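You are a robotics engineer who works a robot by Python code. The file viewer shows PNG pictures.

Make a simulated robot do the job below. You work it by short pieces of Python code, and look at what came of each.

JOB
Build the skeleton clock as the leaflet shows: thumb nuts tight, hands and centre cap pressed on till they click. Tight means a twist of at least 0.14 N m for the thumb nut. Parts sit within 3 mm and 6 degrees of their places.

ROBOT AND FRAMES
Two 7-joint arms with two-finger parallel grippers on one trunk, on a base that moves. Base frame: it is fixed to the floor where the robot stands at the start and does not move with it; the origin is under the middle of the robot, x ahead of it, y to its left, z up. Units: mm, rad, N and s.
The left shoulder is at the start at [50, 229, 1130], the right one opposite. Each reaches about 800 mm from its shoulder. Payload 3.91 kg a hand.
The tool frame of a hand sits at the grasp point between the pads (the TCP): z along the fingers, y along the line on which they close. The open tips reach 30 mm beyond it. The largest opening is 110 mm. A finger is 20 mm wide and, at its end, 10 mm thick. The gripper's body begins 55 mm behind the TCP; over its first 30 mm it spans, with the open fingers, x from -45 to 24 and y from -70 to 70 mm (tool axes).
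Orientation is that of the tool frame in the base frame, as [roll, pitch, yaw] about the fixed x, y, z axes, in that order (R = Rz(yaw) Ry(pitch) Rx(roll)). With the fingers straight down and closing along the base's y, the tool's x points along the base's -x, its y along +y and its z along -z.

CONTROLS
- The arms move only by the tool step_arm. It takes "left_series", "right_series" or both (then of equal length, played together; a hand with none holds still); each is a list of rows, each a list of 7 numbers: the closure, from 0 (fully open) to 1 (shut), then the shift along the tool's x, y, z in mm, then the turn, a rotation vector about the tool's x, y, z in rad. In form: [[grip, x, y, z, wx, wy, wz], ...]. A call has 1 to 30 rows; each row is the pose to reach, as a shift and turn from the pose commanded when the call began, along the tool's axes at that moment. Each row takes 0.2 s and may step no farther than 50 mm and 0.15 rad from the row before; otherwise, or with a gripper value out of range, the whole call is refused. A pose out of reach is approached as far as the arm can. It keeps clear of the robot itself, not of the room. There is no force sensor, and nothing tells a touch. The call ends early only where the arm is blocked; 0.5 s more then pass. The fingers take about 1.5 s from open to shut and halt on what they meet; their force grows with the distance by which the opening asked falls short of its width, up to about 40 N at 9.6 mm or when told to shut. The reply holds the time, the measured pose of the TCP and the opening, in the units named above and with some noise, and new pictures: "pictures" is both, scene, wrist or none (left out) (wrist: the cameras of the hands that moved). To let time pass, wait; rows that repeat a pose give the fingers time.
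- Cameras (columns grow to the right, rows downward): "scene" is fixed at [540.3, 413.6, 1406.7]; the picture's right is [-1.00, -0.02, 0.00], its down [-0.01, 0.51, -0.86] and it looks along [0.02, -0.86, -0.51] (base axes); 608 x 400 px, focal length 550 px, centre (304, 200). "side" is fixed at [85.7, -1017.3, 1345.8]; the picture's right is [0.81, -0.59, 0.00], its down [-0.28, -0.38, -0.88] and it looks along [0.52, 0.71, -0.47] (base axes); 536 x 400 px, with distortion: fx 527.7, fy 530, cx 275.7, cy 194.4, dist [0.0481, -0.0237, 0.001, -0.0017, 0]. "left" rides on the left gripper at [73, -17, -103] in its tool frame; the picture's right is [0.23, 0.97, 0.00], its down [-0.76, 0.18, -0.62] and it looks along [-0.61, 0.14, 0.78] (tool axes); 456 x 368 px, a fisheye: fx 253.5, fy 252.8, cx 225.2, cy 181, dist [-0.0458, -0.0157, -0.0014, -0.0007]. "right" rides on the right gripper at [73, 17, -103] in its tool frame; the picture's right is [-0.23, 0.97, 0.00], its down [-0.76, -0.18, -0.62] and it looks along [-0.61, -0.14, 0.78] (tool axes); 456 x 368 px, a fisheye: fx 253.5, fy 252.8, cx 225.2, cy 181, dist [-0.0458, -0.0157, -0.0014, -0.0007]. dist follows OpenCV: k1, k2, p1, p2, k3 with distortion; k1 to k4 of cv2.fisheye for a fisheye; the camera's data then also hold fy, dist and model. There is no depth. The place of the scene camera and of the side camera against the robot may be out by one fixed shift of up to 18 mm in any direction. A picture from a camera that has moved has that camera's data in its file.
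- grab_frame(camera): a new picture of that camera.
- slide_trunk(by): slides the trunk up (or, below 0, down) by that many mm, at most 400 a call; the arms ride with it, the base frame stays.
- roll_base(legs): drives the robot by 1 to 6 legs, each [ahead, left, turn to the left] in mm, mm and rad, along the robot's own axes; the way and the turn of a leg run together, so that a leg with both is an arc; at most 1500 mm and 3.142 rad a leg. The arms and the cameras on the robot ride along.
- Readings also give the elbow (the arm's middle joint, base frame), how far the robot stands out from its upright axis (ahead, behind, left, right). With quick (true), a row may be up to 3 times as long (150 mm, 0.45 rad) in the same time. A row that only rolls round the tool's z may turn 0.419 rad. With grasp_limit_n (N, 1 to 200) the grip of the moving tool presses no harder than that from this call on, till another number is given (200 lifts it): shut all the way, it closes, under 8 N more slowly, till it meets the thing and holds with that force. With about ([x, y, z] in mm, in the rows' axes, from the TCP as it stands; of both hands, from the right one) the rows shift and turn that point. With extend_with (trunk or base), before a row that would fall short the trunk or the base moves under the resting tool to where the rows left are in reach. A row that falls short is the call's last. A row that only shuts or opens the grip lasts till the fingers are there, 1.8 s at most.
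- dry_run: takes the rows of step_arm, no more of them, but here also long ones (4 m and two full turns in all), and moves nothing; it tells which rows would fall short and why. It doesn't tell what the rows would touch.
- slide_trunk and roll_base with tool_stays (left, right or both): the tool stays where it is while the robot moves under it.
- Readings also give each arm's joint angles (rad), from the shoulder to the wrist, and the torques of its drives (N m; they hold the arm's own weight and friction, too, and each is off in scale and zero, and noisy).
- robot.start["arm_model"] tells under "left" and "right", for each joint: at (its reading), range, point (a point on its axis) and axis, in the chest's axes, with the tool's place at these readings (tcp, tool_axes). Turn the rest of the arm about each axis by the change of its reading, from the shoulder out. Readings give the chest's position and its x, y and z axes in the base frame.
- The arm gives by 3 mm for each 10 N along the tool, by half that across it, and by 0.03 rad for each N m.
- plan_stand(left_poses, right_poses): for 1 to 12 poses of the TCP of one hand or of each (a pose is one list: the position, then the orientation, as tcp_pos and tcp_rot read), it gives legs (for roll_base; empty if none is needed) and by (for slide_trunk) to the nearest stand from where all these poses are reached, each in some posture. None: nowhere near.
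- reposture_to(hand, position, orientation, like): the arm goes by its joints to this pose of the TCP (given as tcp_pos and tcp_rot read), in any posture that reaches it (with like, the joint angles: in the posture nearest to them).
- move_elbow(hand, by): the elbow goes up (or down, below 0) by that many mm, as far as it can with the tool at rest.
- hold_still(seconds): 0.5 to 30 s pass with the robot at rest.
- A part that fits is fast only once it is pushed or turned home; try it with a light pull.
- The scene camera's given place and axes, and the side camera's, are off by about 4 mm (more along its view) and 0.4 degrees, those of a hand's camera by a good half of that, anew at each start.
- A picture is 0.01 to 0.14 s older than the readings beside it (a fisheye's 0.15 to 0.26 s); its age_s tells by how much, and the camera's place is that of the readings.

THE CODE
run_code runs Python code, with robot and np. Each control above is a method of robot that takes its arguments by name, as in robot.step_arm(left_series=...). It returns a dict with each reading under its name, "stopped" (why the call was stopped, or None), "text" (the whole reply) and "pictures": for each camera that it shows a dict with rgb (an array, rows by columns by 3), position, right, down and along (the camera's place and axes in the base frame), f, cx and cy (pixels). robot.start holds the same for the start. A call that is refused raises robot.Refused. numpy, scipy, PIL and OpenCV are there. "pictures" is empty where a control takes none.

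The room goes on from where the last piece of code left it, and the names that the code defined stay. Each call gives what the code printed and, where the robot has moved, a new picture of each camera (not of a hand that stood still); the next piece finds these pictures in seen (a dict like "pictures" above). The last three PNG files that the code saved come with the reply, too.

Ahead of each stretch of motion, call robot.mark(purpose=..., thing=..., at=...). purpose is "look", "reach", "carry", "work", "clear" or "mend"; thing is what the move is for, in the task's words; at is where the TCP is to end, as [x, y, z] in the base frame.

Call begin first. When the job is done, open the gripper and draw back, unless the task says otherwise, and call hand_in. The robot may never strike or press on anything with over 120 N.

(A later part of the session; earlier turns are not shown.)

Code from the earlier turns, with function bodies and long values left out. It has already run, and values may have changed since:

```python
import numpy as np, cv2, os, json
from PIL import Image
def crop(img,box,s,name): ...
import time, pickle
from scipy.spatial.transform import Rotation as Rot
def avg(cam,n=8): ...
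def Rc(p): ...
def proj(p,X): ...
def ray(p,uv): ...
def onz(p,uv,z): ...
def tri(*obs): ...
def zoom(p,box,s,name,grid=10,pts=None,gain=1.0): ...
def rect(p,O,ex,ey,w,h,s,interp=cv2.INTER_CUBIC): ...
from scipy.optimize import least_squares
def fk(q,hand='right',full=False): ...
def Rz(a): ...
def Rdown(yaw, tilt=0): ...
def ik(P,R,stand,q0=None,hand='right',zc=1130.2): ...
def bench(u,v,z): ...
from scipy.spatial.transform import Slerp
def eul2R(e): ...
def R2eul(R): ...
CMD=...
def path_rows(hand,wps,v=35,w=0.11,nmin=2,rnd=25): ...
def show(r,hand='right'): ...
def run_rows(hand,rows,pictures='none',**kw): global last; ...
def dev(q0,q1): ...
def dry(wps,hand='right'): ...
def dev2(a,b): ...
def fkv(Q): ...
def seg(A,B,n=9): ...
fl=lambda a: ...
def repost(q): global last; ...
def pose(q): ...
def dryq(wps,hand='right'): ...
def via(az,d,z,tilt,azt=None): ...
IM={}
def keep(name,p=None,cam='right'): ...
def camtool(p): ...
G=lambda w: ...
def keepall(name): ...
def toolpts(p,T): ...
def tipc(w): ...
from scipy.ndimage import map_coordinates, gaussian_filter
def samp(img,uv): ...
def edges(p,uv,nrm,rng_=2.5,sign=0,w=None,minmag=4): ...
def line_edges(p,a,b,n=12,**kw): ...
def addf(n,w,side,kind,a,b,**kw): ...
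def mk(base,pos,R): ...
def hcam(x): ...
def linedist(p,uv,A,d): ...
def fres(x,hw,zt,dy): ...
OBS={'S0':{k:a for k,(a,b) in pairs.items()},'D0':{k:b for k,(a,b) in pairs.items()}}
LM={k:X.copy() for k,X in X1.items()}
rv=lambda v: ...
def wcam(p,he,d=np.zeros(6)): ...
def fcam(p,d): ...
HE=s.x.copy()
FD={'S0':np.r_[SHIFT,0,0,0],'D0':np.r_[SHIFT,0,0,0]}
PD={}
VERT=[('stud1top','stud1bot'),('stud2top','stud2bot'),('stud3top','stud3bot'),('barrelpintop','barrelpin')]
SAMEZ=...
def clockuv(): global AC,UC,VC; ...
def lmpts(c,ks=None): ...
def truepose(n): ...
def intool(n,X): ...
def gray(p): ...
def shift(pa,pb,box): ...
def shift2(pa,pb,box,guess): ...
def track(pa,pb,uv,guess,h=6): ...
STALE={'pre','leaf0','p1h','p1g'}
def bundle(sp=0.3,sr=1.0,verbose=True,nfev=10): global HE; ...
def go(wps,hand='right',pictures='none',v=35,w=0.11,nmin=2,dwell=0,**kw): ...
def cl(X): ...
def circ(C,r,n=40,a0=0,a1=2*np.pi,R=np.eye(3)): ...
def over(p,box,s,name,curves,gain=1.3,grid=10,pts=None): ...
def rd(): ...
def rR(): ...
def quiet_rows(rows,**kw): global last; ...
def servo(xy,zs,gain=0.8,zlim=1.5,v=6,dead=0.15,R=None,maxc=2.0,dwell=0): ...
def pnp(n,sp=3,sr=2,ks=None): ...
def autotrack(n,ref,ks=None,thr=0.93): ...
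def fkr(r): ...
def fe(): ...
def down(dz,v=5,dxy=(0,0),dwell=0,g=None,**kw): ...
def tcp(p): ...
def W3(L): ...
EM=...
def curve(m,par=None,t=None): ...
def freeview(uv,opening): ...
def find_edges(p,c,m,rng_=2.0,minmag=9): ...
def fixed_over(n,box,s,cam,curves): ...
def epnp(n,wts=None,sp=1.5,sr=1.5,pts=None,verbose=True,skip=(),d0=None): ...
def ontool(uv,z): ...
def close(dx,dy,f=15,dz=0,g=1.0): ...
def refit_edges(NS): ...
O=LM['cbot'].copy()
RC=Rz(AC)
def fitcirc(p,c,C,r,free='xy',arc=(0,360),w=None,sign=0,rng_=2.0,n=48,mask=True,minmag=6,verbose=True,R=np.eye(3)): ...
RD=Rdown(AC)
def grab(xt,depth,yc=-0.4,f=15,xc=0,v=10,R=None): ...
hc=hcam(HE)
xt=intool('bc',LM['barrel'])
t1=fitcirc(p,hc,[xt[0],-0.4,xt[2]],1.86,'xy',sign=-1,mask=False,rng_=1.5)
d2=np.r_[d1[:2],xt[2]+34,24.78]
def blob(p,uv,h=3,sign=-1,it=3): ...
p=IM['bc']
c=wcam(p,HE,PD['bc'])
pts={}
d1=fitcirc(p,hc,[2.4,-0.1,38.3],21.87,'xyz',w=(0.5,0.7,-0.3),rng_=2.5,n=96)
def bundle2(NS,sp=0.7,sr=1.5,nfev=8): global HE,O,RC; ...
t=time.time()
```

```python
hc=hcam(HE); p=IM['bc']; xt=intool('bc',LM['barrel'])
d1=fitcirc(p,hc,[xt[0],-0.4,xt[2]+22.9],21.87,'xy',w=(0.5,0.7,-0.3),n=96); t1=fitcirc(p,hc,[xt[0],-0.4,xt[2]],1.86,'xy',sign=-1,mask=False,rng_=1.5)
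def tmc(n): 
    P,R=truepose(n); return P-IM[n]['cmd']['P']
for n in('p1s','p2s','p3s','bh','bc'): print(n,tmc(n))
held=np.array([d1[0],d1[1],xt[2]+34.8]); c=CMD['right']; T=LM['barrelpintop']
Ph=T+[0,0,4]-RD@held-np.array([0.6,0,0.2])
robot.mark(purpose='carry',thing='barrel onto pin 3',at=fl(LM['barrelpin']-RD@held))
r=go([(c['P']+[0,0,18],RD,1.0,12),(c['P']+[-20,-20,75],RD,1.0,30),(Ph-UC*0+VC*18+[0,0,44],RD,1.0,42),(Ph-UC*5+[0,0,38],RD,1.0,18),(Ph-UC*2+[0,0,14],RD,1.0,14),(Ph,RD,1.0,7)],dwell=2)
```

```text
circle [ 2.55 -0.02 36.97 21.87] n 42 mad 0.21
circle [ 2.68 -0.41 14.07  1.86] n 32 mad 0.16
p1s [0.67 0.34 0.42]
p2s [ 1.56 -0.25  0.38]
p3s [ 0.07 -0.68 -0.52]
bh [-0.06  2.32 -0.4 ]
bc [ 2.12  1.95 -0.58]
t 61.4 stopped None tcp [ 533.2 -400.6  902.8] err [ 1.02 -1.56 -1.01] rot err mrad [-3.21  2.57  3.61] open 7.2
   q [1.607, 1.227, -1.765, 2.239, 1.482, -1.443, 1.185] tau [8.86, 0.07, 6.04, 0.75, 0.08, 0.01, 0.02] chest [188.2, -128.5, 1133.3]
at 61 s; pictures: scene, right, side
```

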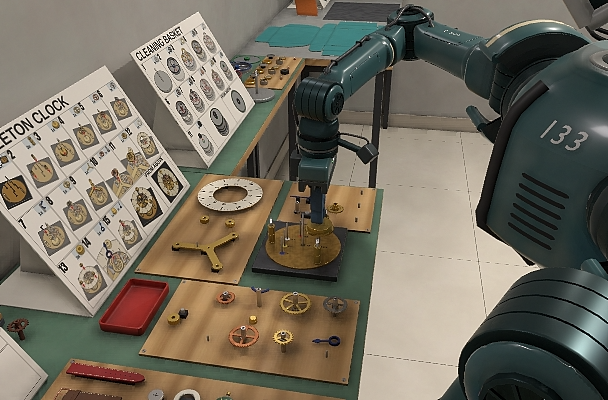

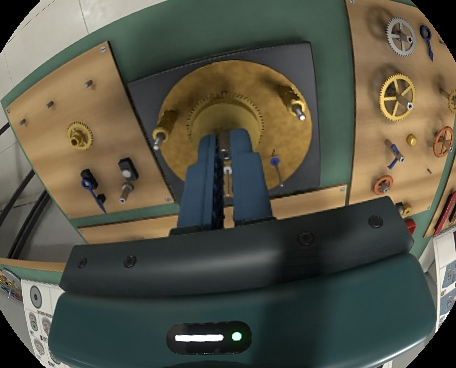

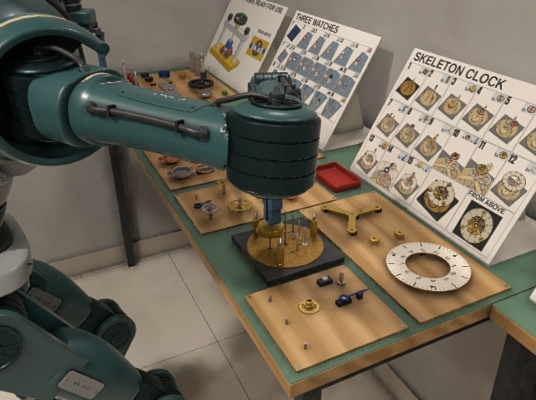

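```python
p=keepall('bs'); epnp('bs'); c=wcam(p,HE,PD['bs']); print('pin',intool('bs',LM['barrelpintop']),'held',held,tmc('bs'))
d1=fitcirc(p,hc,[xt[0],-0.4,xt[2]+22.9],21.87,'xy',w=(0.5,0.7,-0.3),n=96)
over(p,(140,50,330,200),7,'a.png',[proj(hc,circ(d1[:3],d1[3],48)),proj(c,curve(EM['rim'])[1])],gain=1.4,pts=lmpts(c));
```

```text
bs d [-0.35 -0.04  0.06 -0.16  0.49 -1.54] sd [0.1  0.11 0.13] rim:85/0.0/0.1 Cnear:32/-0.2/0.2 Cfar:32/0.0/0.1 Cleft:18/-0.1/0.2 Cright:35/0.0/0.1 Aright:44/-0.2/0.2 Aleft:22/0.0/0.1 Afar:5/-0.1/0.1 Bnear:43/0.3/0.5 Bleft:4/0.1/0.1
pin [ 2.75  1.75 51.72] held [ 2.55 -0.02 48.87] [ 0.67 -1.6  -0.95]
circle [ 2.26 -0.12 36.97 21.87] n 46 mad 0.3
at 61 s; pictures: a.png
```

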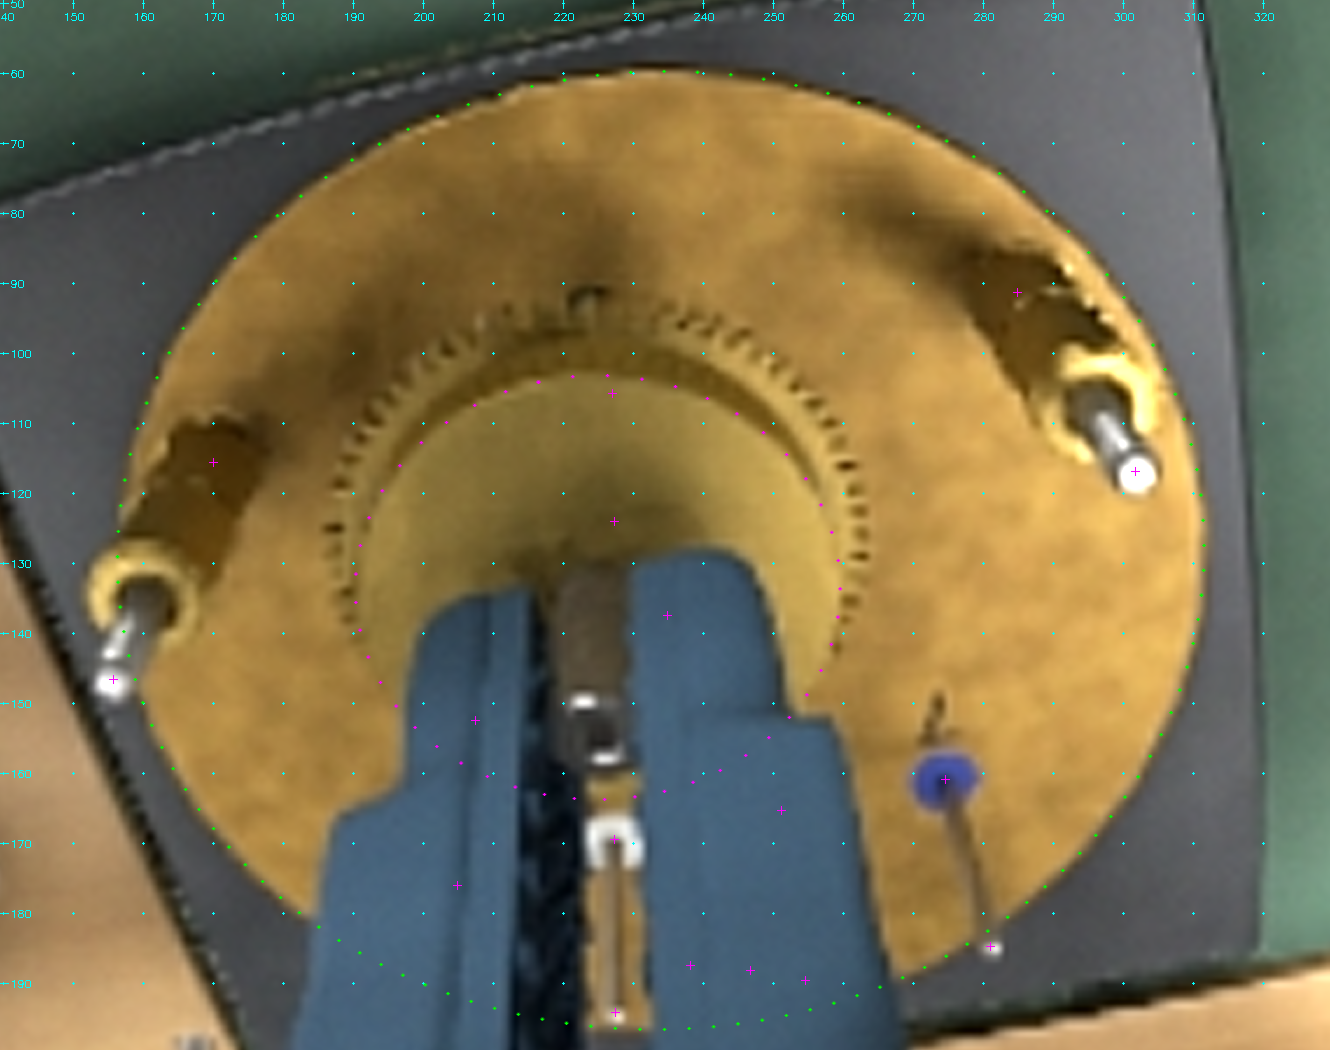

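```python
def snap(name,r=None):
    p=(r or robot.grab_frame(camera='right'))['pictures']['right']; return keep(name,p)
def nudge(dt,dz,dwell=2):
    c=CMD['right']; d=c['R']@np.array([dt[0],dt[1],0.]); d[2]=-dz; dp=c['R'].T@d
    return quiet_rows([[c['g']]+fl(dp)+[0,0,0]]*(1+dwell))
def align(name,target,held,gapmin=1.0,tol=0.3,maxit=3,gain=1.0,**kw):
    """name: the current settled picture. Returns the last picture's name and the gap left."""
    cur=name
    for i in range(maxit+1):
        x=intool(cur,target); e=x[:2]-held[:2]; gap=x[2]-held[2]; print(cur,'error',e,'gap %.2f'%gap)
        if np.linalg.norm(e)<tol or i==maxit: break
        nudge(gain*e,float(np.clip((gap-gapmin)*0.6,0,2.5)))
        cur='%s_%d'%(name,i); snap(cur); epnp(cur,verbose=False,**kw)
    return cur,e,gap
held=np.array([2.35,-0.15,48.87])
cur,e,gap=align('bs',LM['barrelpintop'],held)
```

```text
bs error [0.4 1.9] gap 2.85
bs_0 error [ 0.38 -1.03] gap 1.47
bs_1 error [-0.52  0.34] gap 1.27
bs_2 error [0.34 0.25] gap 1.81
at 64 s; pictures: scene, side
```

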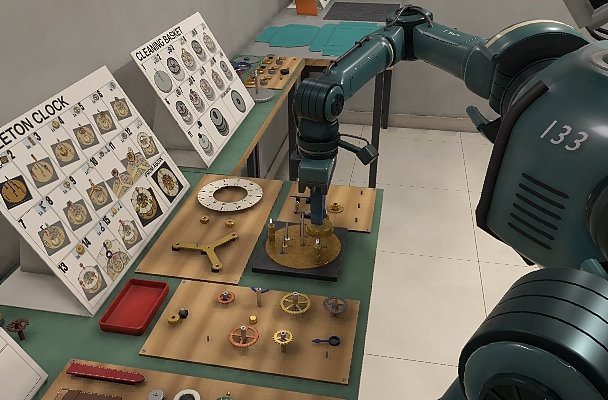

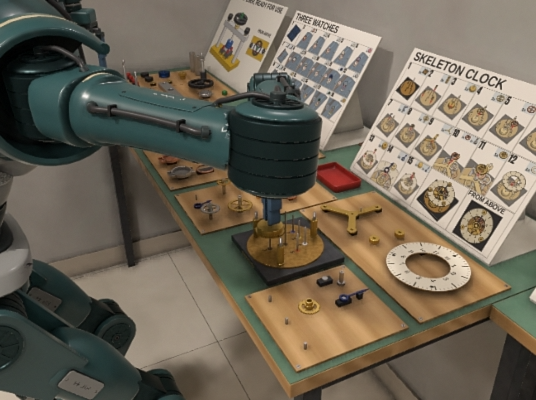

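```python
lag=down(6,v=2,dxy=(RD@[0.15,0.1,0])[:2],dwell=2)
p=snap('bi'); epnp('bi'); print(intool('bi',LM['barrelpintop']))
d1=fitcirc(p,hc,[xt[0],-0.4,xt[2]+22.9],21.87,'xy',w=(0.5,0.7,-0.3),n=96)
Image.fromarray(np.hstack([zoom(IM[n],(180,85,270,170),7,None,gain=1.4) for n in('bs_2','bi')])).save('a.png')
```

```text
down 6.0 fk [ 533.84 -399.01  895.98] lag [-0.36 -0.15 -0.06] fk-cmd [ 1.83 -1.32 -0.28] op 7.2 tau [8.38, -0.22, 6.3, 0.87, -0.04, 0.14, 0.02] 
bi d [-1.65 -0.77 -0.27 -0.49  0.71 -1.36] sd [0.1  0.1  0.12] rim:84/0.0/0.1 Cnear:32/-0.2/0.2 Cfar:32/0.1/0.1 Cleft:20/-0.0/0.1 Cright:33/0.0/0.0 Aright:42/-0.3/0.3 Aleft:22/0.1/0.1 Afar:4/-0.1/0.1 Bnear:45/0.3/0.6
[ 2.63 -0.24 44.2 ]
circle [ 2.28 -0.16 36.97 21.87] n 45 mad 0.22
at 65 s; pictures: scene, right, side, a.png
```

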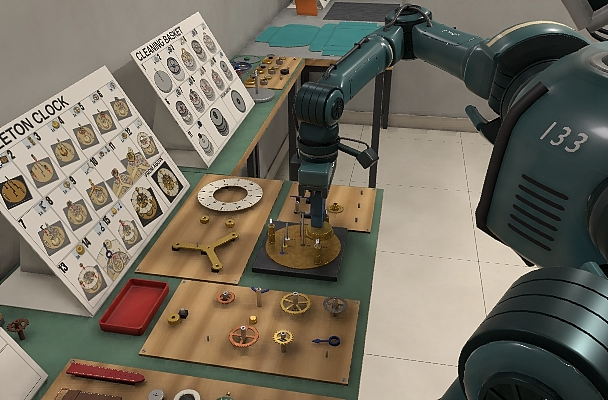

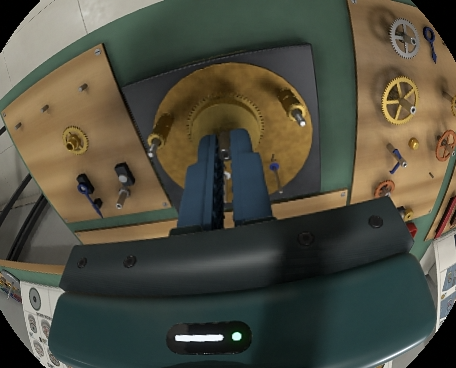

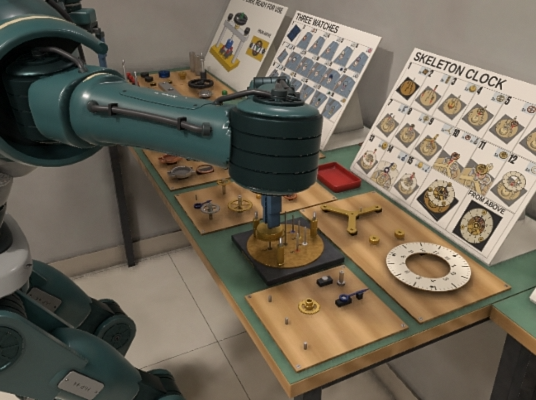

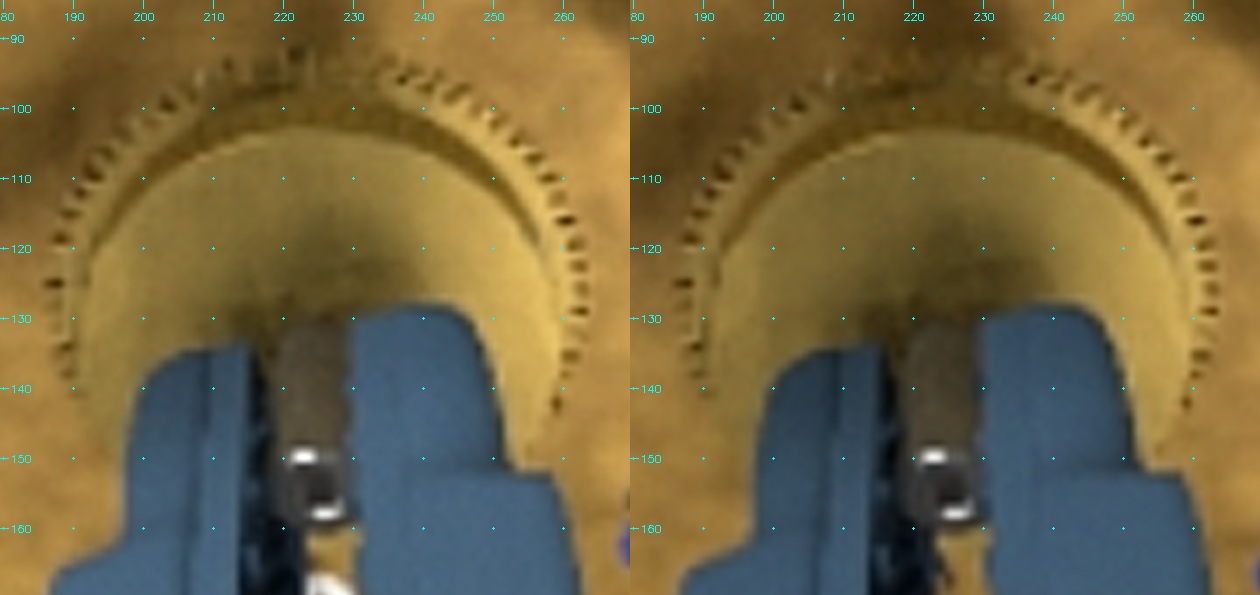

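```python
lag=down(30.2,v=8,dxy=(-0.5,0.2))
robot.mark(purpose='clear',thing='barrel',at=fl(CMD['right']['P']+[0,0,50]))
r=run_rows('right',[[G(18),0,0,0,0,0,0]])
def fitrz(views,C,r,z,w,rng_=2.5):
    x=np.array([r,z]); t=np.linspace(0,2*np.pi,90,endpoint=False); d=np.stack([np.cos(t),np.sin(t),0*t],1)
    for it in range(3):
        D=[]
        for n in views:
            p=IM[n]; c=wcam(p,HE,PD[n]); Cc=np.r_[C[:2],x[1]]; a=proj(c,Cc+d*x[0]); nr=proj(c,Cc+d*(x[0]-.1))-a; tg=proj(c,Cc+(d+0.01*np.cross([0,0,1],d))*x[0])-a; tg/=np.linalg.norm(tg,axis=1,keepdims=True); n2=np.stack([-tg[:,1],tg[:,0]],1); n2*=np.sign((n2*nr).sum(1))[:,None]
            e,ok,m=edges(p,a,n2,rng_ if it==0 else 1.5,w=w); ok&=freeview(a,p['reading']['right_opening']); D.append((c,d[ok],e[ok],n2[ok]))
        s=least_squares(lambda x:np.concatenate([((proj(c,np.r_[C[:2],x[1]]+dd*x[0])-e)*n2).sum(1) for c,dd,e,n2 in D]),x,loss='cauchy',f_scale=0.4); x=s.x
    return x,np.median(np.abs(s.fun)),len(s.fun)
WH={}
for k,uv,w in(('goldbig',[(347,77),(346,125.5),(324.5,103),(370,98)],(0.3,1,-1)),('grey',[(345,18.7),(349,60),(327.5,38),(366,41)],(-0.5,0.3,1)),('redbig',[(413,127.5),(405,159.5),(396,148),(422,139)],(1,-1,0)),('yellowesc',[(420,88.5),(418,113.5),(410,101),(427.5,100)],(0.3,1,-1)),('redsmall',[(344,178.5),(340,198),(331,190),(352.5,186)],(1,-1,0))):
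    c=wcam(IM['p3s'],HE,PD['p3s']); T=LM[k]
    s=least_squares(lambda x:np.linalg.norm(onz(c,uv,x[1])[:,:2]-T[:2],axis=1)-x[0],[20,T[2]-10]); 
    x,mad,n=fitrz(['p3s','p1s','bs']+(['bh','bc'] if k in('redbig','redsmall') else []),T,s.x[0]-0.5,s.x[1],w); WH[k]=x
    print(k,'top',T[2],'rough r %.1f below top %.1f'%(s.x[0],T[2]-s.x[1]),'fit r %.2f below top %.2f'%(x[0],T[2]-x[1]),mad,n)
c=wcam(IM['p3s'],HE,PD['p3s']); 
print('pallet arms',[tri((c,a),(wcam(IM['p2s'],HE,PD['p2s']),b),(wcam(IM['bh'],HE,PD['bh']),d))[0]-LM['pallet'] for a,b,d in(((343.5,149.7),(387.3,55),(106,46.5)),((342.5,171.5),(388.3,81.8),(116.5,80)))])
```

```text
down 30.2 fk [ 533.33 -399.3   866.19] lag [-0.01 -0.49  0.42] fk-cmd [ 1.83 -1.81  0.13] op 7.2 tau [8.72, -0.14, 5.4, 1.19, -0.07, -0.03, 0.01] 
t 66.3 stopped None tcp [ 533.9 -398.1  865.9] err [ 2.4  -0.61 -0.16] rot err mrad [-3.21  2.57  3.61] open 17.8
   q [1.569, 1.201, -1.85, 2.217, 1.398, -1.351, 1.203] tau [8.75, 0.16, 5.53, 1.12, 0.05, 0.0, 0.0] chest [187.9, -129.0, 1132.1]
goldbig top 839.3263391051945 rough r 25.0 below top 19.4 fit r 23.80 below top 19.36 0.29238871101211006 258
grey top 839.3253896862714 rough r 18.8 below top 11.3 fit r 17.55 below top 10.95 0.30808446238752607 246
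redbig top 839.3174549389172 rough r 21.8 below top 15.9 fit r 21.27 below top 16.04 0.299023474046468 310
yellowesc top 839.3216927541179 rough r 14.6 below top 8.0 fit r 12.82 below top 7.08 0.30985785364770835 119
redsmall top 822.388195373138 rough r 15.0 below top 8.8 fit r 14.29 below top 8.31 0.19984020925510404 396
pallet arms [array([-14.26,  -7.21,  -8.31]), array([ 11.4 , -11.92,  -7.04])]
at 66 s; pictures: scene, right, side
```

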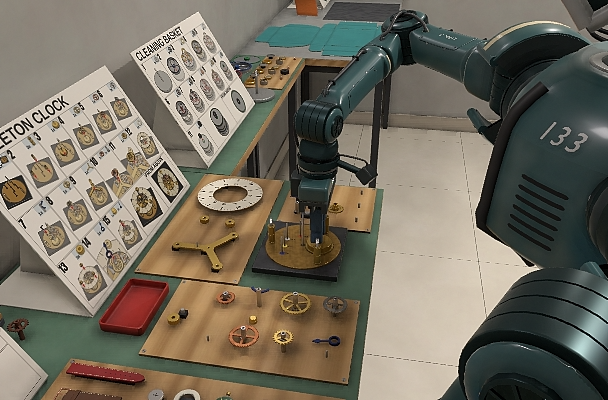

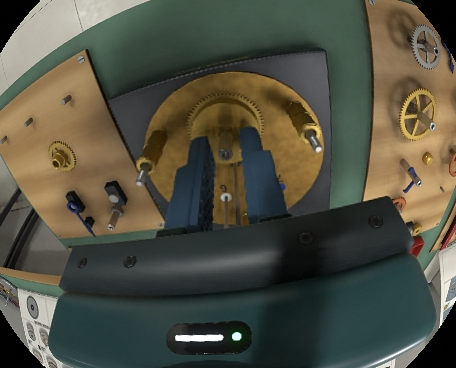

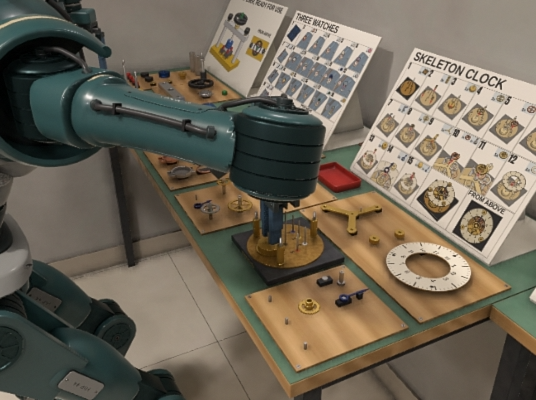

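```python
hc=hcam(HE)
def onx(uv,x):
    d=ray(hc,uv); t=(x-hc['position'][0])/d[:,0]; return hc['position']+d*t[:,None]
print(onx([(243,131),(247,140),(249,152),(254,154),(258,172),(262,195),(265.5,217)],9.45)-[0,1.3,0])
print(onx([(327,114),(336,123),(344,134),(355,135),(367,150),(380,167),(394,187)],9.45)-[0,55,0])
ZT=HE[7]
def thick(h): return np.interp(h,[0,3,17,20,45,80],[8,10.5,11,16,18,19])
def clearance(uv,ztip,yaw,op,obst,xc=0):
    """uv: grasp axis in clock frame; yaw relative to the clock; obst: (u,v,r,ztop)"""
    out=[]
    for (u,v,r,zt,nm) in obst:
        h=zt-ztip
        if h<-1: continue
        d=Rz(-yaw)[:2,:2]@[u-uv[0],v-uv[1]]; d[0]-=xc; a,b=abs(d[0])-10,max(abs(d[1])-op/2-thick(max(h,0)),op/2-abs(d[1]))
        out.append(((np.hypot(max(a,0),max(b,0)) if max(a,b)>0 else max(a,b))-r,nm))
    return min(out) if out else (99,'')
PIN={k:cl(LM[k+'top' if k!='c' else 'ctop'])[:2] for k in('c','barrelpin','red','white','yellow','blue','stud1','stud2','stud3')}
def obstacles(placed,skip):
    o=[]
    for k,uv in PIN.items():
        if k==skip: continue
        if k.startswith('stud'): o+=[(*uv,6,35.3,k),(*uv,2.3,51,k+'top')]
        else:
            o.append((*uv,3.7 if k in placed else 1.5,34.8,k))
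            if k=='c': o.append((*uv,1.5,67,'ctop'))
    return o
placed=['barrelpin']
for k,dep in(('c',12),('red',11),('white',8),('blue',5.5),('yellow',5.5)):
    print(k,[(y,round(float(clearance(PIN[k],34.7-dep,np.radians(y),13,obstacles(placed,k))[0]),1)) for y in range(-90,91,15)]); placed.append(k)
```

```text
[[  9.45  10.75  23.98]
 [  9.45  12.18  12.87]
 [  9.45  12.24   0.79]
 [  9.45  14.47  -1.82]
 [  9.45  14.8  -16.48]
 [  9.45  14.78 -31.46]
 [  9.45  14.73 -43.19]]
[[  9.45   8.69  27.35]
 [  9.45   9.54  14.77]
 [  9.45   9.07   2.05]
 [  9.45  14.51  -0.54]
 [  9.45  14.44 -14.96]
 [  9.45  14.52 -28.6 ]
 [  9.45  14.53 -42.04]]
c [(-90, 9.0), (-75, 8.0), (-60, 6.3), (-45, 8.2), (-30, 10.2), (-15, 7.2), (0, 8.0), (15, 9.6), (30, 9.2), (45, 7.2), (60, 6.3), (75, 8.0), (90, 9.0)]
red [(-90, 4.2), (-75, 6.0), (-60, 6.9), (-45, 6.1), (-30, 4.2), (-15, 4.6), (0, 1.0), (15, 2.5), (30, 2.1), (45, 1.1), (60, 5.9), (75, 6.8), (90, 4.2)]
white [(-90, 2.1), (-75, 3.8), (-60, 4.5), (-45, 3.2), (-30, 1.2), (-15, 3.1), (0, 3.9), (15, 3.0), (30, 1.2), (45, 4.6), (60, 8.1), (75, 4.6), (90, 2.1)]
blue [(-90, 12.1), (-75, 9.7), (-60, 7.5), (-45, 4.0), (-30, 0.6), (-15, 2.6), (0, 3.4), (15, 2.6), (30, 0.7), (45, 4.0), (60, 7.5), (75, 9.7), (90, 12.1)]
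yellow [(-90, 1.2), (-75, 1.9), (-60, 4.8), (-45, 1.8), (-30, -1.6), (-15, 0.4), (0, 1.2), (15, 0.4), (30, -1.5), (45, 0.8), (60, 2.1), (75, 2.6), (90, 1.2)]
at 66 s; pictures: none, as the robot has not moved
```

```python
def thick(h): return np.interp(h,[0,3,27,29,80],[8.5,10.5,10.7,14.7,14.7])
placed=['barrelpin']
for k,dep in(('c',12),('red',11),('white',8),('blue',5.5),('yellow',5.5)):
    print(k,[(y,round(float(clearance(PIN[k],34.7-dep,np.radians(y),13,obstacles(placed,k))[0]),1)) for y in range(-90,91,15)]); placed.append(k)
def bias(P):
    """true minus commanded position, from the settled pictures nearby"""
    ns=[n for n in PD if n not in STALE and 'cmd' in IM[n]][-14:]; B=np.array([tmc(n) for n in ns]); X=np.array([IM[n]['cmd']['P'] for n in ns])
    w=1/(np.linalg.norm((X-P)*[1,1,2],axis=1)+40)**2; return (B*w[:,None]).sum(0)/w.sum()
def reach(T,ztool,R,op,up=42,thing='',clear_z=None,v=42,xy=(0,-0.3)):
    c=CMD['right']; P=T-R@[xy[0],xy[1],ztool]; P=P-bias(P); robot.mark(purpose='reach',thing=thing,at=fl(P))
    zc=max(c['P'][2]+up+10,clear_z or 0); d=P-c['P']; d[2]=0; L=np.linalg.norm(d); d/=L; g0=c['g']; Rm=Slerp([0,1],Rot.from_matrix([c['R'],R]))
    wps=[(c['P']+[0,0,up],c['R'],g0,20),(np.r_[(c['P']+d*18)[:2],zc],Rm(0.12).as_matrix(),G(op),28),(np.r_[(P-d*14)[:2],min(zc,P[2]+42)],Rm(0.95).as_matrix(),G(op),v),(P+[0,0,24],R,G(op),20),(P,R,G(op),11)]
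    return go(wps,dwell=2)
r=reach(LM['goldbig'],ZT-10,RD,22,up=42,thing='large gold wheel',clear_z=925)
```

```text
c [(-90, 9.3), (-75, 8.3), (-60, 6.6), (-45, 8.3), (-30, 10.2), (-15, 7.3), (0, 8.3), (15, 9.8), (30, 9.4), (45, 7.4), (60, 6.6), (75, 8.2), (90, 9.3)]
red [(-90, 4.4), (-75, 6.2), (-60, 7.1), (-45, 6.3), (-30, 4.4), (-15, 5.0), (0, 4.2), (15, 5.7), (30, 5.3), (45, 3.5), (60, 6.0), (75, 6.8), (90, 4.4)]
white [(-90, 2.2), (-75, 4.0), (-60, 4.9), (-45, 4.1), (-30, 1.3), (-15, 3.3), (0, 4.0), (15, 3.2), (30, 1.3), (45, 4.6), (60, 8.1), (75, 4.6), (90, 2.2)]
blue [(-90, 12.1), (-75, 9.7), (-60, 7.5), (-45, 4.0), (-30, 0.7), (-15, 2.7), (0, 3.4), (15, 2.7), (30, 0.7), (45, 4.0), (60, 7.5), (75, 9.7), (90, 12.1)]
yellow [(-90, 3.1), (-75, 2.0), (-60, 4.8), (-45, 1.8), (-30, -1.5), (-15, 0.5), (0, 1.2), (15, 0.5), (30, -1.5), (45, 1.8), (60, 4.1), (75, 4.5), (90, 3.1)]
t 69.0 stopped None tcp [ 567.3 -241.4  857.3] err [-0.37  1.11 -0.3 ] rot err mrad [-3.21  2.57  1.61] open 21.9
   q [1.536, 0.635, -1.808, 2.016, 1.433, -1.354, 1.566] tau [12.49, 0.31, 6.11, 1.14, -0.01, 0.04, 0.02] chest [187.8, -128.7, 1128.6]
at 69 s; pictures: scene, right, side
```

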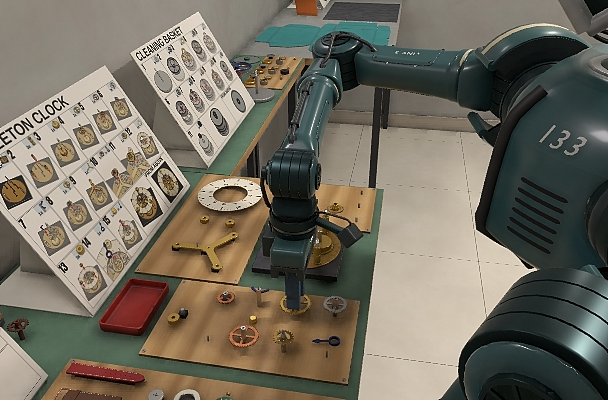

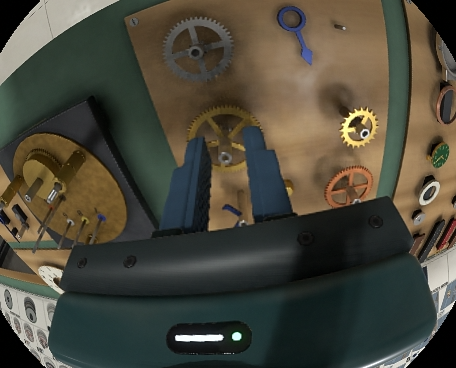

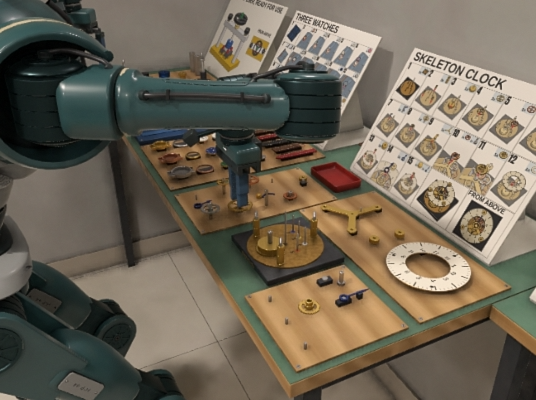

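```python
p=keepall('gg'); epnp('gg'); xt=intool('gg',LM['goldbig']); print(xt,tmc('gg')); c=wcam(p,HE,PD['gg'])
t1=fitcirc(p,hc,xt,1.86,'xy',sign=-1,mask=False,rng_=1.5)
wGold=(0.3,1,-1)
d1=fitcirc(p,hc,xt+[0,0,19.36],23.8,'xy',w=wGold,n=96); d2=fitcirc(p,hc,d1[:3],20,'r',w=-np.array(wGold),n=96,rng_=3); d2=fitcirc(p,hc,d2[:3],d2[3],'xy',w=-np.array(wGold),n=96)
over(p,(170,90,285,190),9,'a.png',[proj(hc,circ(x[:3],x[3],48)) for x in(t1,d1,d2)],gain=1.3);
```

```text
gg d [-0.   -0.67 -0.56  1.72  0.11  0.86] sd [0.17 0.11 0.15] rim:84/0.0/0.2 Cfar:30/-0.0/0.1 Aright:21/-0.0/0.1 Aleft:35/0.1/0.1 Anear:4/-0.2/0.2 Bnear:32/0.8/0.8
[-1.56 -0.6  17.42] [-0.38  0.44 -0.86]
circle [-1.74 -1.21 17.42  1.86] n 44 mad 0.19
circle [-1.79 -0.66 36.78 23.8 ] n 40 mad 0.37
circle [-1.79 -0.66 36.78 19.49] n 36 mad 0.39
circle [-1.92 -1.15 36.78 19.49] n 34 mad 0.11
at 69 s; pictures: a.png
```

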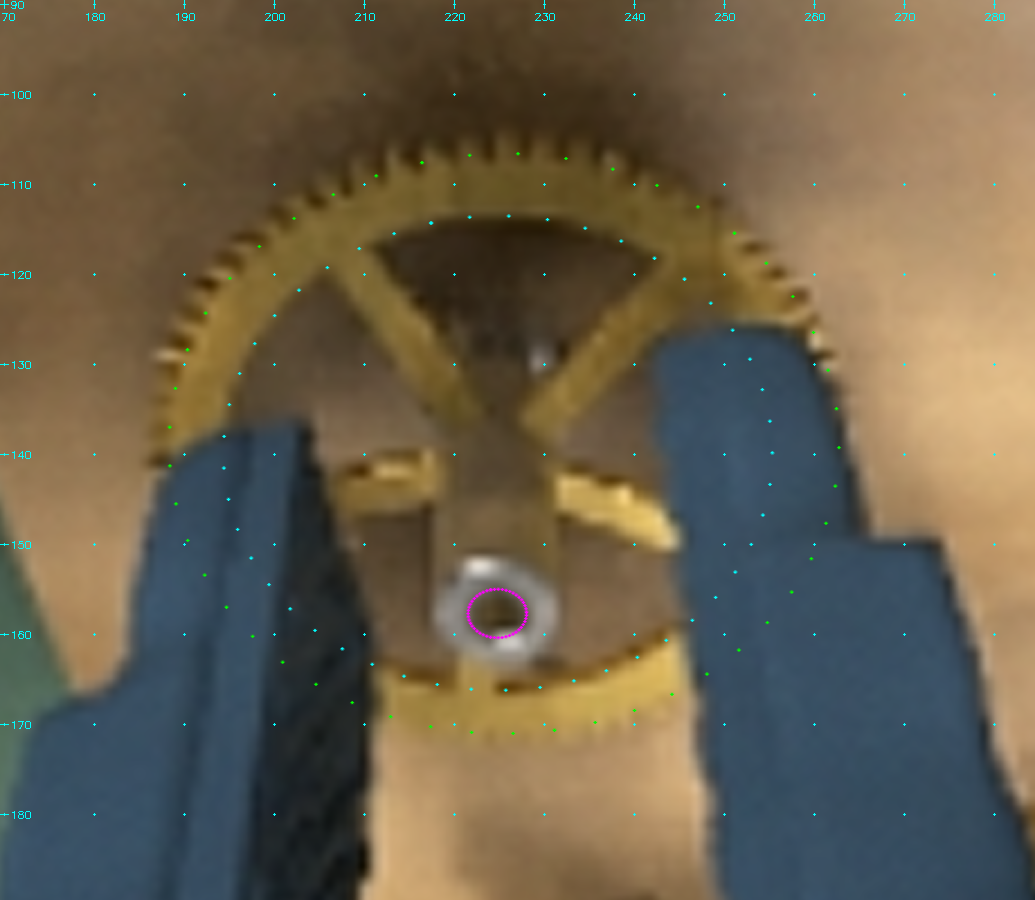

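```python
OBS['gg']={'goldbig':tuple(proj(hc,t1[:3])[0])}
close(-0.6,-0.5,dz=2.0)
p=snap('gc'); epnp('gc'); xt=intool('gc',LM['goldbig']); print(xt)
d2=fitcirc(p,hc,[xt[0],-0.3,xt[2]+19.36],19.49,'xy',w=-np.array(wGold),n=96)
def carry(T,held,R=None,gap=4,zc=None,lift=22,thing='',side=None,v=40,final=14):
    c=CMD['right']; R=c['R'] if R is None else R; Ph=T+[0,0,gap]-R@held; Ph=Ph-bias(Ph); robot.mark(purpose='carry',thing=thing,at=fl(Ph-[0,0,gap+34]))
    zc=max(zc or 0,Ph[2]+final+4); d=Ph-c['P']; d[2]=0; L=np.linalg.norm(d); d/=L; Rm=Slerp([0,1],Rot.from_matrix([c['R'],R])); side=np.zeros(3) if side is None else side
    wps=[(c['P']+[0,0,lift],c['R'],1.0,12),(np.r_[(c['P']+d*min(25,L*0.2))[:2],max(zc-12,c['P'][2]+lift+5)],Rm(0.15).as_matrix(),1.0,28),(np.r_[(Ph-d*16+side)[:2],zc+2],Rm(0.97).as_matrix(),1.0,v),(np.r_[(Ph+side)[:2],zc-4],R,1.0,16)]
    if zc-4>Ph[2]+final+4: wps.append((Ph+side*0.5+[0,0,final],R,1.0,14))
    wps.append((Ph,R,1.0,7))
    return go(wps,dwell=2)
held=np.array([d2[0],d2[1],xt[2]+34.8]); print(held)
r=carry(LM['ctop'],held,gap=5,thing='large gold wheel onto pin 4')
```

```text
t 70.5 stopped None tcp [ 569.1 -242.4  855.2] err [ 0.92  0.71 -0.4 ] rot err mrad [-3.21  2.57  3.61] open 7.1
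   q [1.534, 0.639, -1.81, 2.011, 1.431, -1.353, 1.56] tau [12.73, 0.11, 5.94, 1.19, 0.0, 0.0, 0.02] chest [187.8, -128.7, 1128.6]
gc d [-1.03 -0.66 -0.38  2.39 -0.29  0.02] sd [0.16 0.1  0.15] rim:84/0.0/0.2 Cfar:30/0.1/0.1 Aright:24/0.1/0.1 Aleft:35/-0.0/0.0 Anear:4/-0.1/0.1 Bnear:32/0.7/0.7
[-0.62  0.23 15.49]
circle [-0.68 -0.17 34.85 19.49] n 31 mad 0.1
[-0.68 -0.17 50.29]
t 73.4 stopped None tcp [ 559.  -401.   939.2] err [0.67 1.6  0.3 ] rot err mrad [ 0.42 -1.08  1.6 ] open 7.1
   q [1.737, 1.183, -1.763, 2.152, 1.6, -1.504, 1.129] tau [8.91, -1.52, 5.7, 0.04, -0.02, 0.03, -0.05] chest [187.8, -128.7, 1128.9]
at 73 s; pictures: scene, right, side
```

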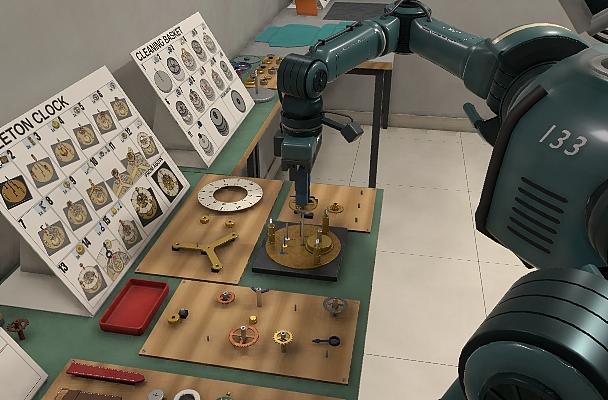

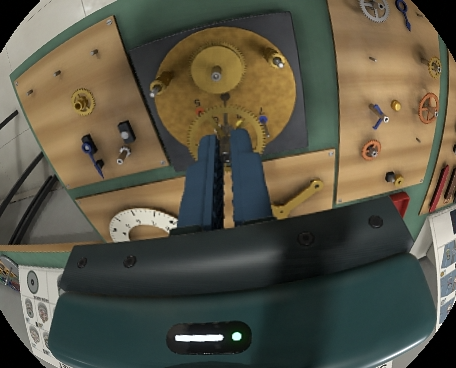

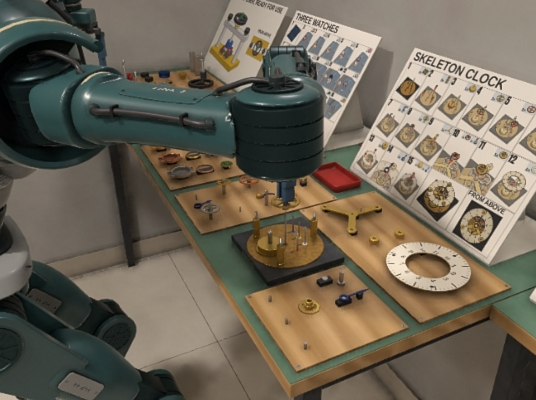

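```python
p=keepall('gs'); epnp('gs'); c=wcam(p,HE,PD['gs']); print('pin',intool('gs',LM['ctop']),'held',held,tmc('gs'))
d2=fitcirc(p,hc,[xt[0],-0.3,xt[2]+19.36],19.49,'xy',w=-np.array(wGold),n=96); t1=fitcirc(p,hc,xt,1.86,'xy',sign=-1,mask=False,rng_=1.5)
over(p,(150,40,310,185),7.5,'a.png',[proj(hc,circ(d2[:3],d2[3],48)),proj(c,curve(EM['rim'])[1]),proj(hc,circ(t1[:3],t1[3],16))],gain=1.4,pts=lmpts(c));
```

```text
gs d [ 0.04 -1.68 -0.24 -0.66  0.52 -0.23] sd [0.16 0.14 0.12] rim:91/-0.0/0.1 Cnear:32/0.0/0.0 Cfar:32/0.0/0.1 Cleft:20/0.0/0.2 Cright:36/0.0/0.0 Aright:51/-0.4/0.4 Aleft:37/0.1/0.1 Afar:14/-0.0/0.0 Bnear:50/-0.0/0.2 Bleft:17/-0.0/0.1
pin [-0.97 -0.8  55.84] held [-0.68 -0.17 50.29] [ 0.71 -0.08  0.07]
circle [-0.59 -0.08 34.85 19.49] n 9 mad 0.12
circle [-0.42  1.01 15.49  1.86] n 34 mad 0.18
at 73 s; pictures: a.png
```

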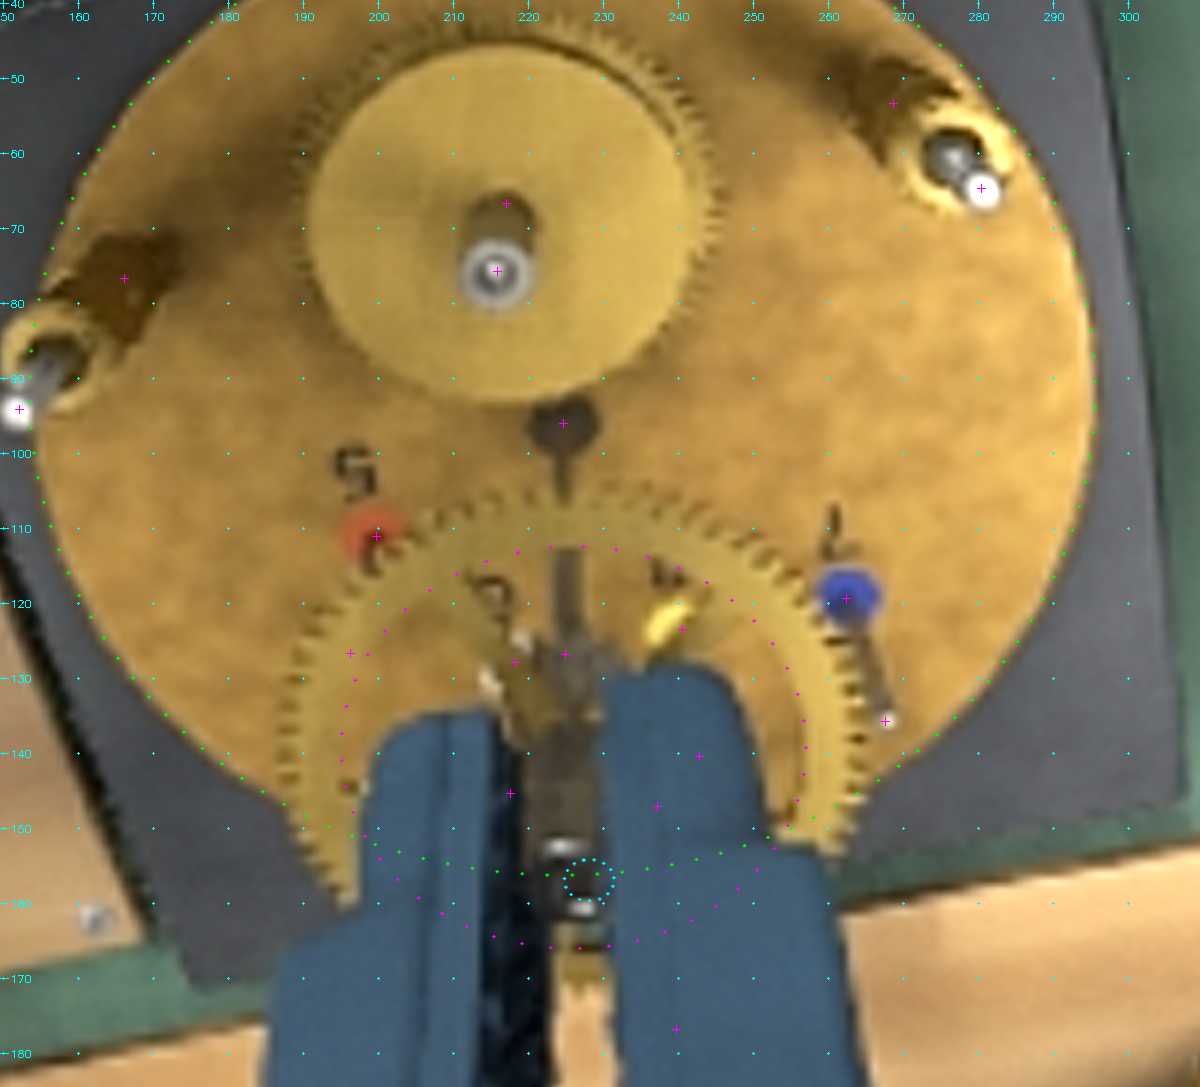

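```python
def nudge(dt,dz,dwell=2):
    c=CMD['right']; d=c['R']@np.array([dt[0],dt[1],0.]); d[2]=-dz; dp=c['R'].T@d
    return quiet_rows([[c['g']]+fl(dp*0.55)+[0,0,0]]+[[c['g']]+fl(dp)+[0,0,0]]*(dwell))
def align(name,target,held,gapmin=1.2,tol=0.45,maxit=3,gain=0.7,**kw):
    cur=name
    for i in range(maxit+1):
        x=intool(cur,target); e=x[:2]-held[:2]-[0.2,0]; gap=x[2]-held[2]; print(cur,'error',e,'gap %.2f'%gap)
        if (np.linalg.norm(e)<tol and gap<4) or i==maxit: break
        nudge(gain*e,float(np.clip((gap-gapmin)*0.75,0,4)))
        cur='%s_%d'%(name,i); snap(cur); epnp(cur,verbose=False,**kw)
    return cur,e,gap
def start_on(name,target,held,e,gap,depth=4.5,**kw):
    c=CMD['right']; lag=down(gap+depth,v=2,dxy=(c['R']@np.r_[0.5*e,0])[:2],dwell=2)
    p=snap(name); epnp(name,verbose=False,**kw); x=intool(name,target); print(name,'pin-held',x-held); return x-held
held=np.array([-0.65,-0.15,50.29])
cur,e,gap=align('gs',LM['ctop'],held)
if np.linalg.norm(e)<0.6:
    start_on('gi',LM['ctop'],held,e,gap)
    Image.fromarray(np.hstack([zoom(IM[n],(180,95,270,175),7,None,gain=1.4) for n in(cur,'gi')])).save('a.png')
```

```text
gs error [-0.52 -0.65] gap 5.55
gs_0 error [ 0.52 -0.68] gap 3.24
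gs_1 error [1.03 0.2 ] gap 1.18
gs_2 error [-0.1  -0.58] gap 0.47
down 5.0 fk [ 560.48 -403.58  928.43] lag [ 0.29 -0.46 -0.56] fk-cmd [ 2.98 -0.02 -0.7 ] op 7.1 tau [9.74, -1.3, 6.07, 0.04, 0.02, -0.05, 0.04] 
gi pin-held [ 0.63  0.02 -4.94]
at 77 s; pictures: scene, right, side, a.png
```

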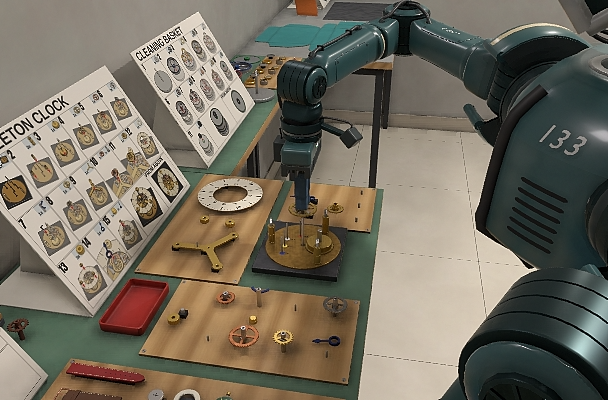

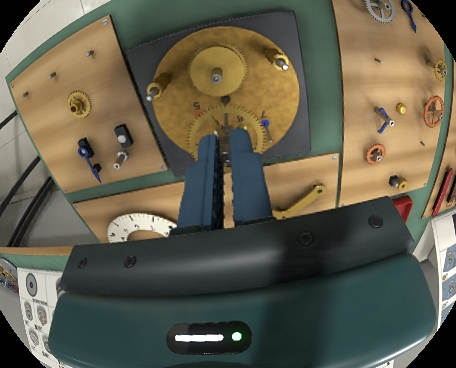

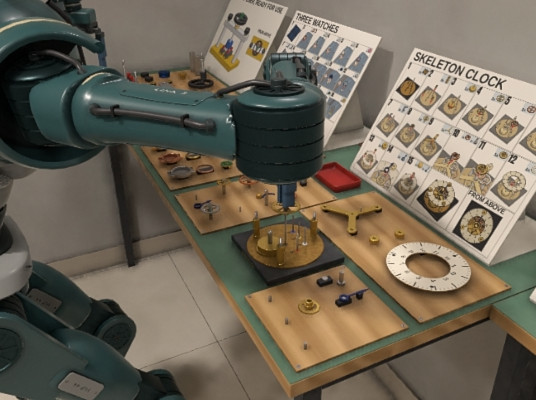

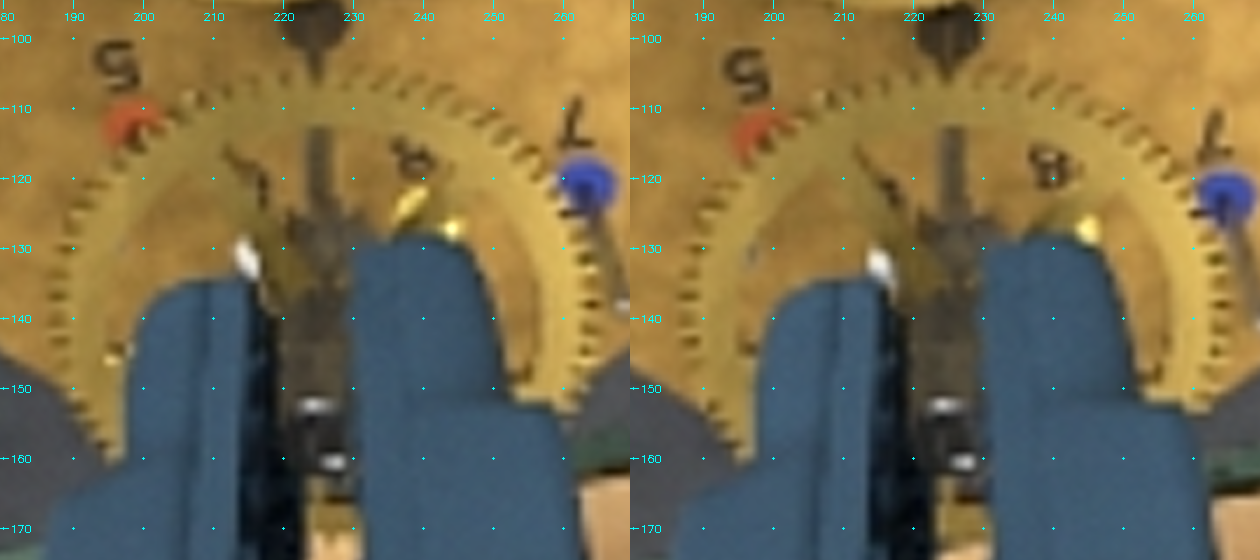

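```python
def seat(name,base,held,dist,slow=7,dxy=(0,0),**kw):
    c=CMD['right']; e0=fe(); fast=dist-slow; n=max(1,int(np.ceil(fast/9))); m=max(1,int(np.ceil(slow/3)))
    zs=np.r_[np.linspace(0,fast,n+1)[1:],fast+np.linspace(0,slow,m+1)[1:],dist,dist]
    rows=[[c['g']]+fl(c['R'].T@np.r_[np.array(dxy)*min(1,z/max(fast,1e-3)),-z])+[0,0,0] for z in zs]
    r=quiet_rows(rows); print('lag',fe()-e0,'tau',r['right_joint torques'],'op',r['right_opening'])
    p=snap(name); epnp(name,verbose=False,**kw); x=intool(name,base); print(name,'base-held',x-held); return x-held
seat('gd',LM['cbot'],held,61.7,dxy=(-0.8,0.1))
Image.fromarray(np.hstack([zoom(IM[n],(175,70,275,175),6,None,gain=1.4) for n in('gi','gd')])).save('a.png')
```

```text
lag [ 0.33 -0.4   2.16] tau [7.95, 0.97, 4.28, 0.86, 0.2, -0.64, 0.02] op 7.1
gd base-held [-0.04  0.35  1.34]
at 79 s; pictures: scene, right, side, a.png
```

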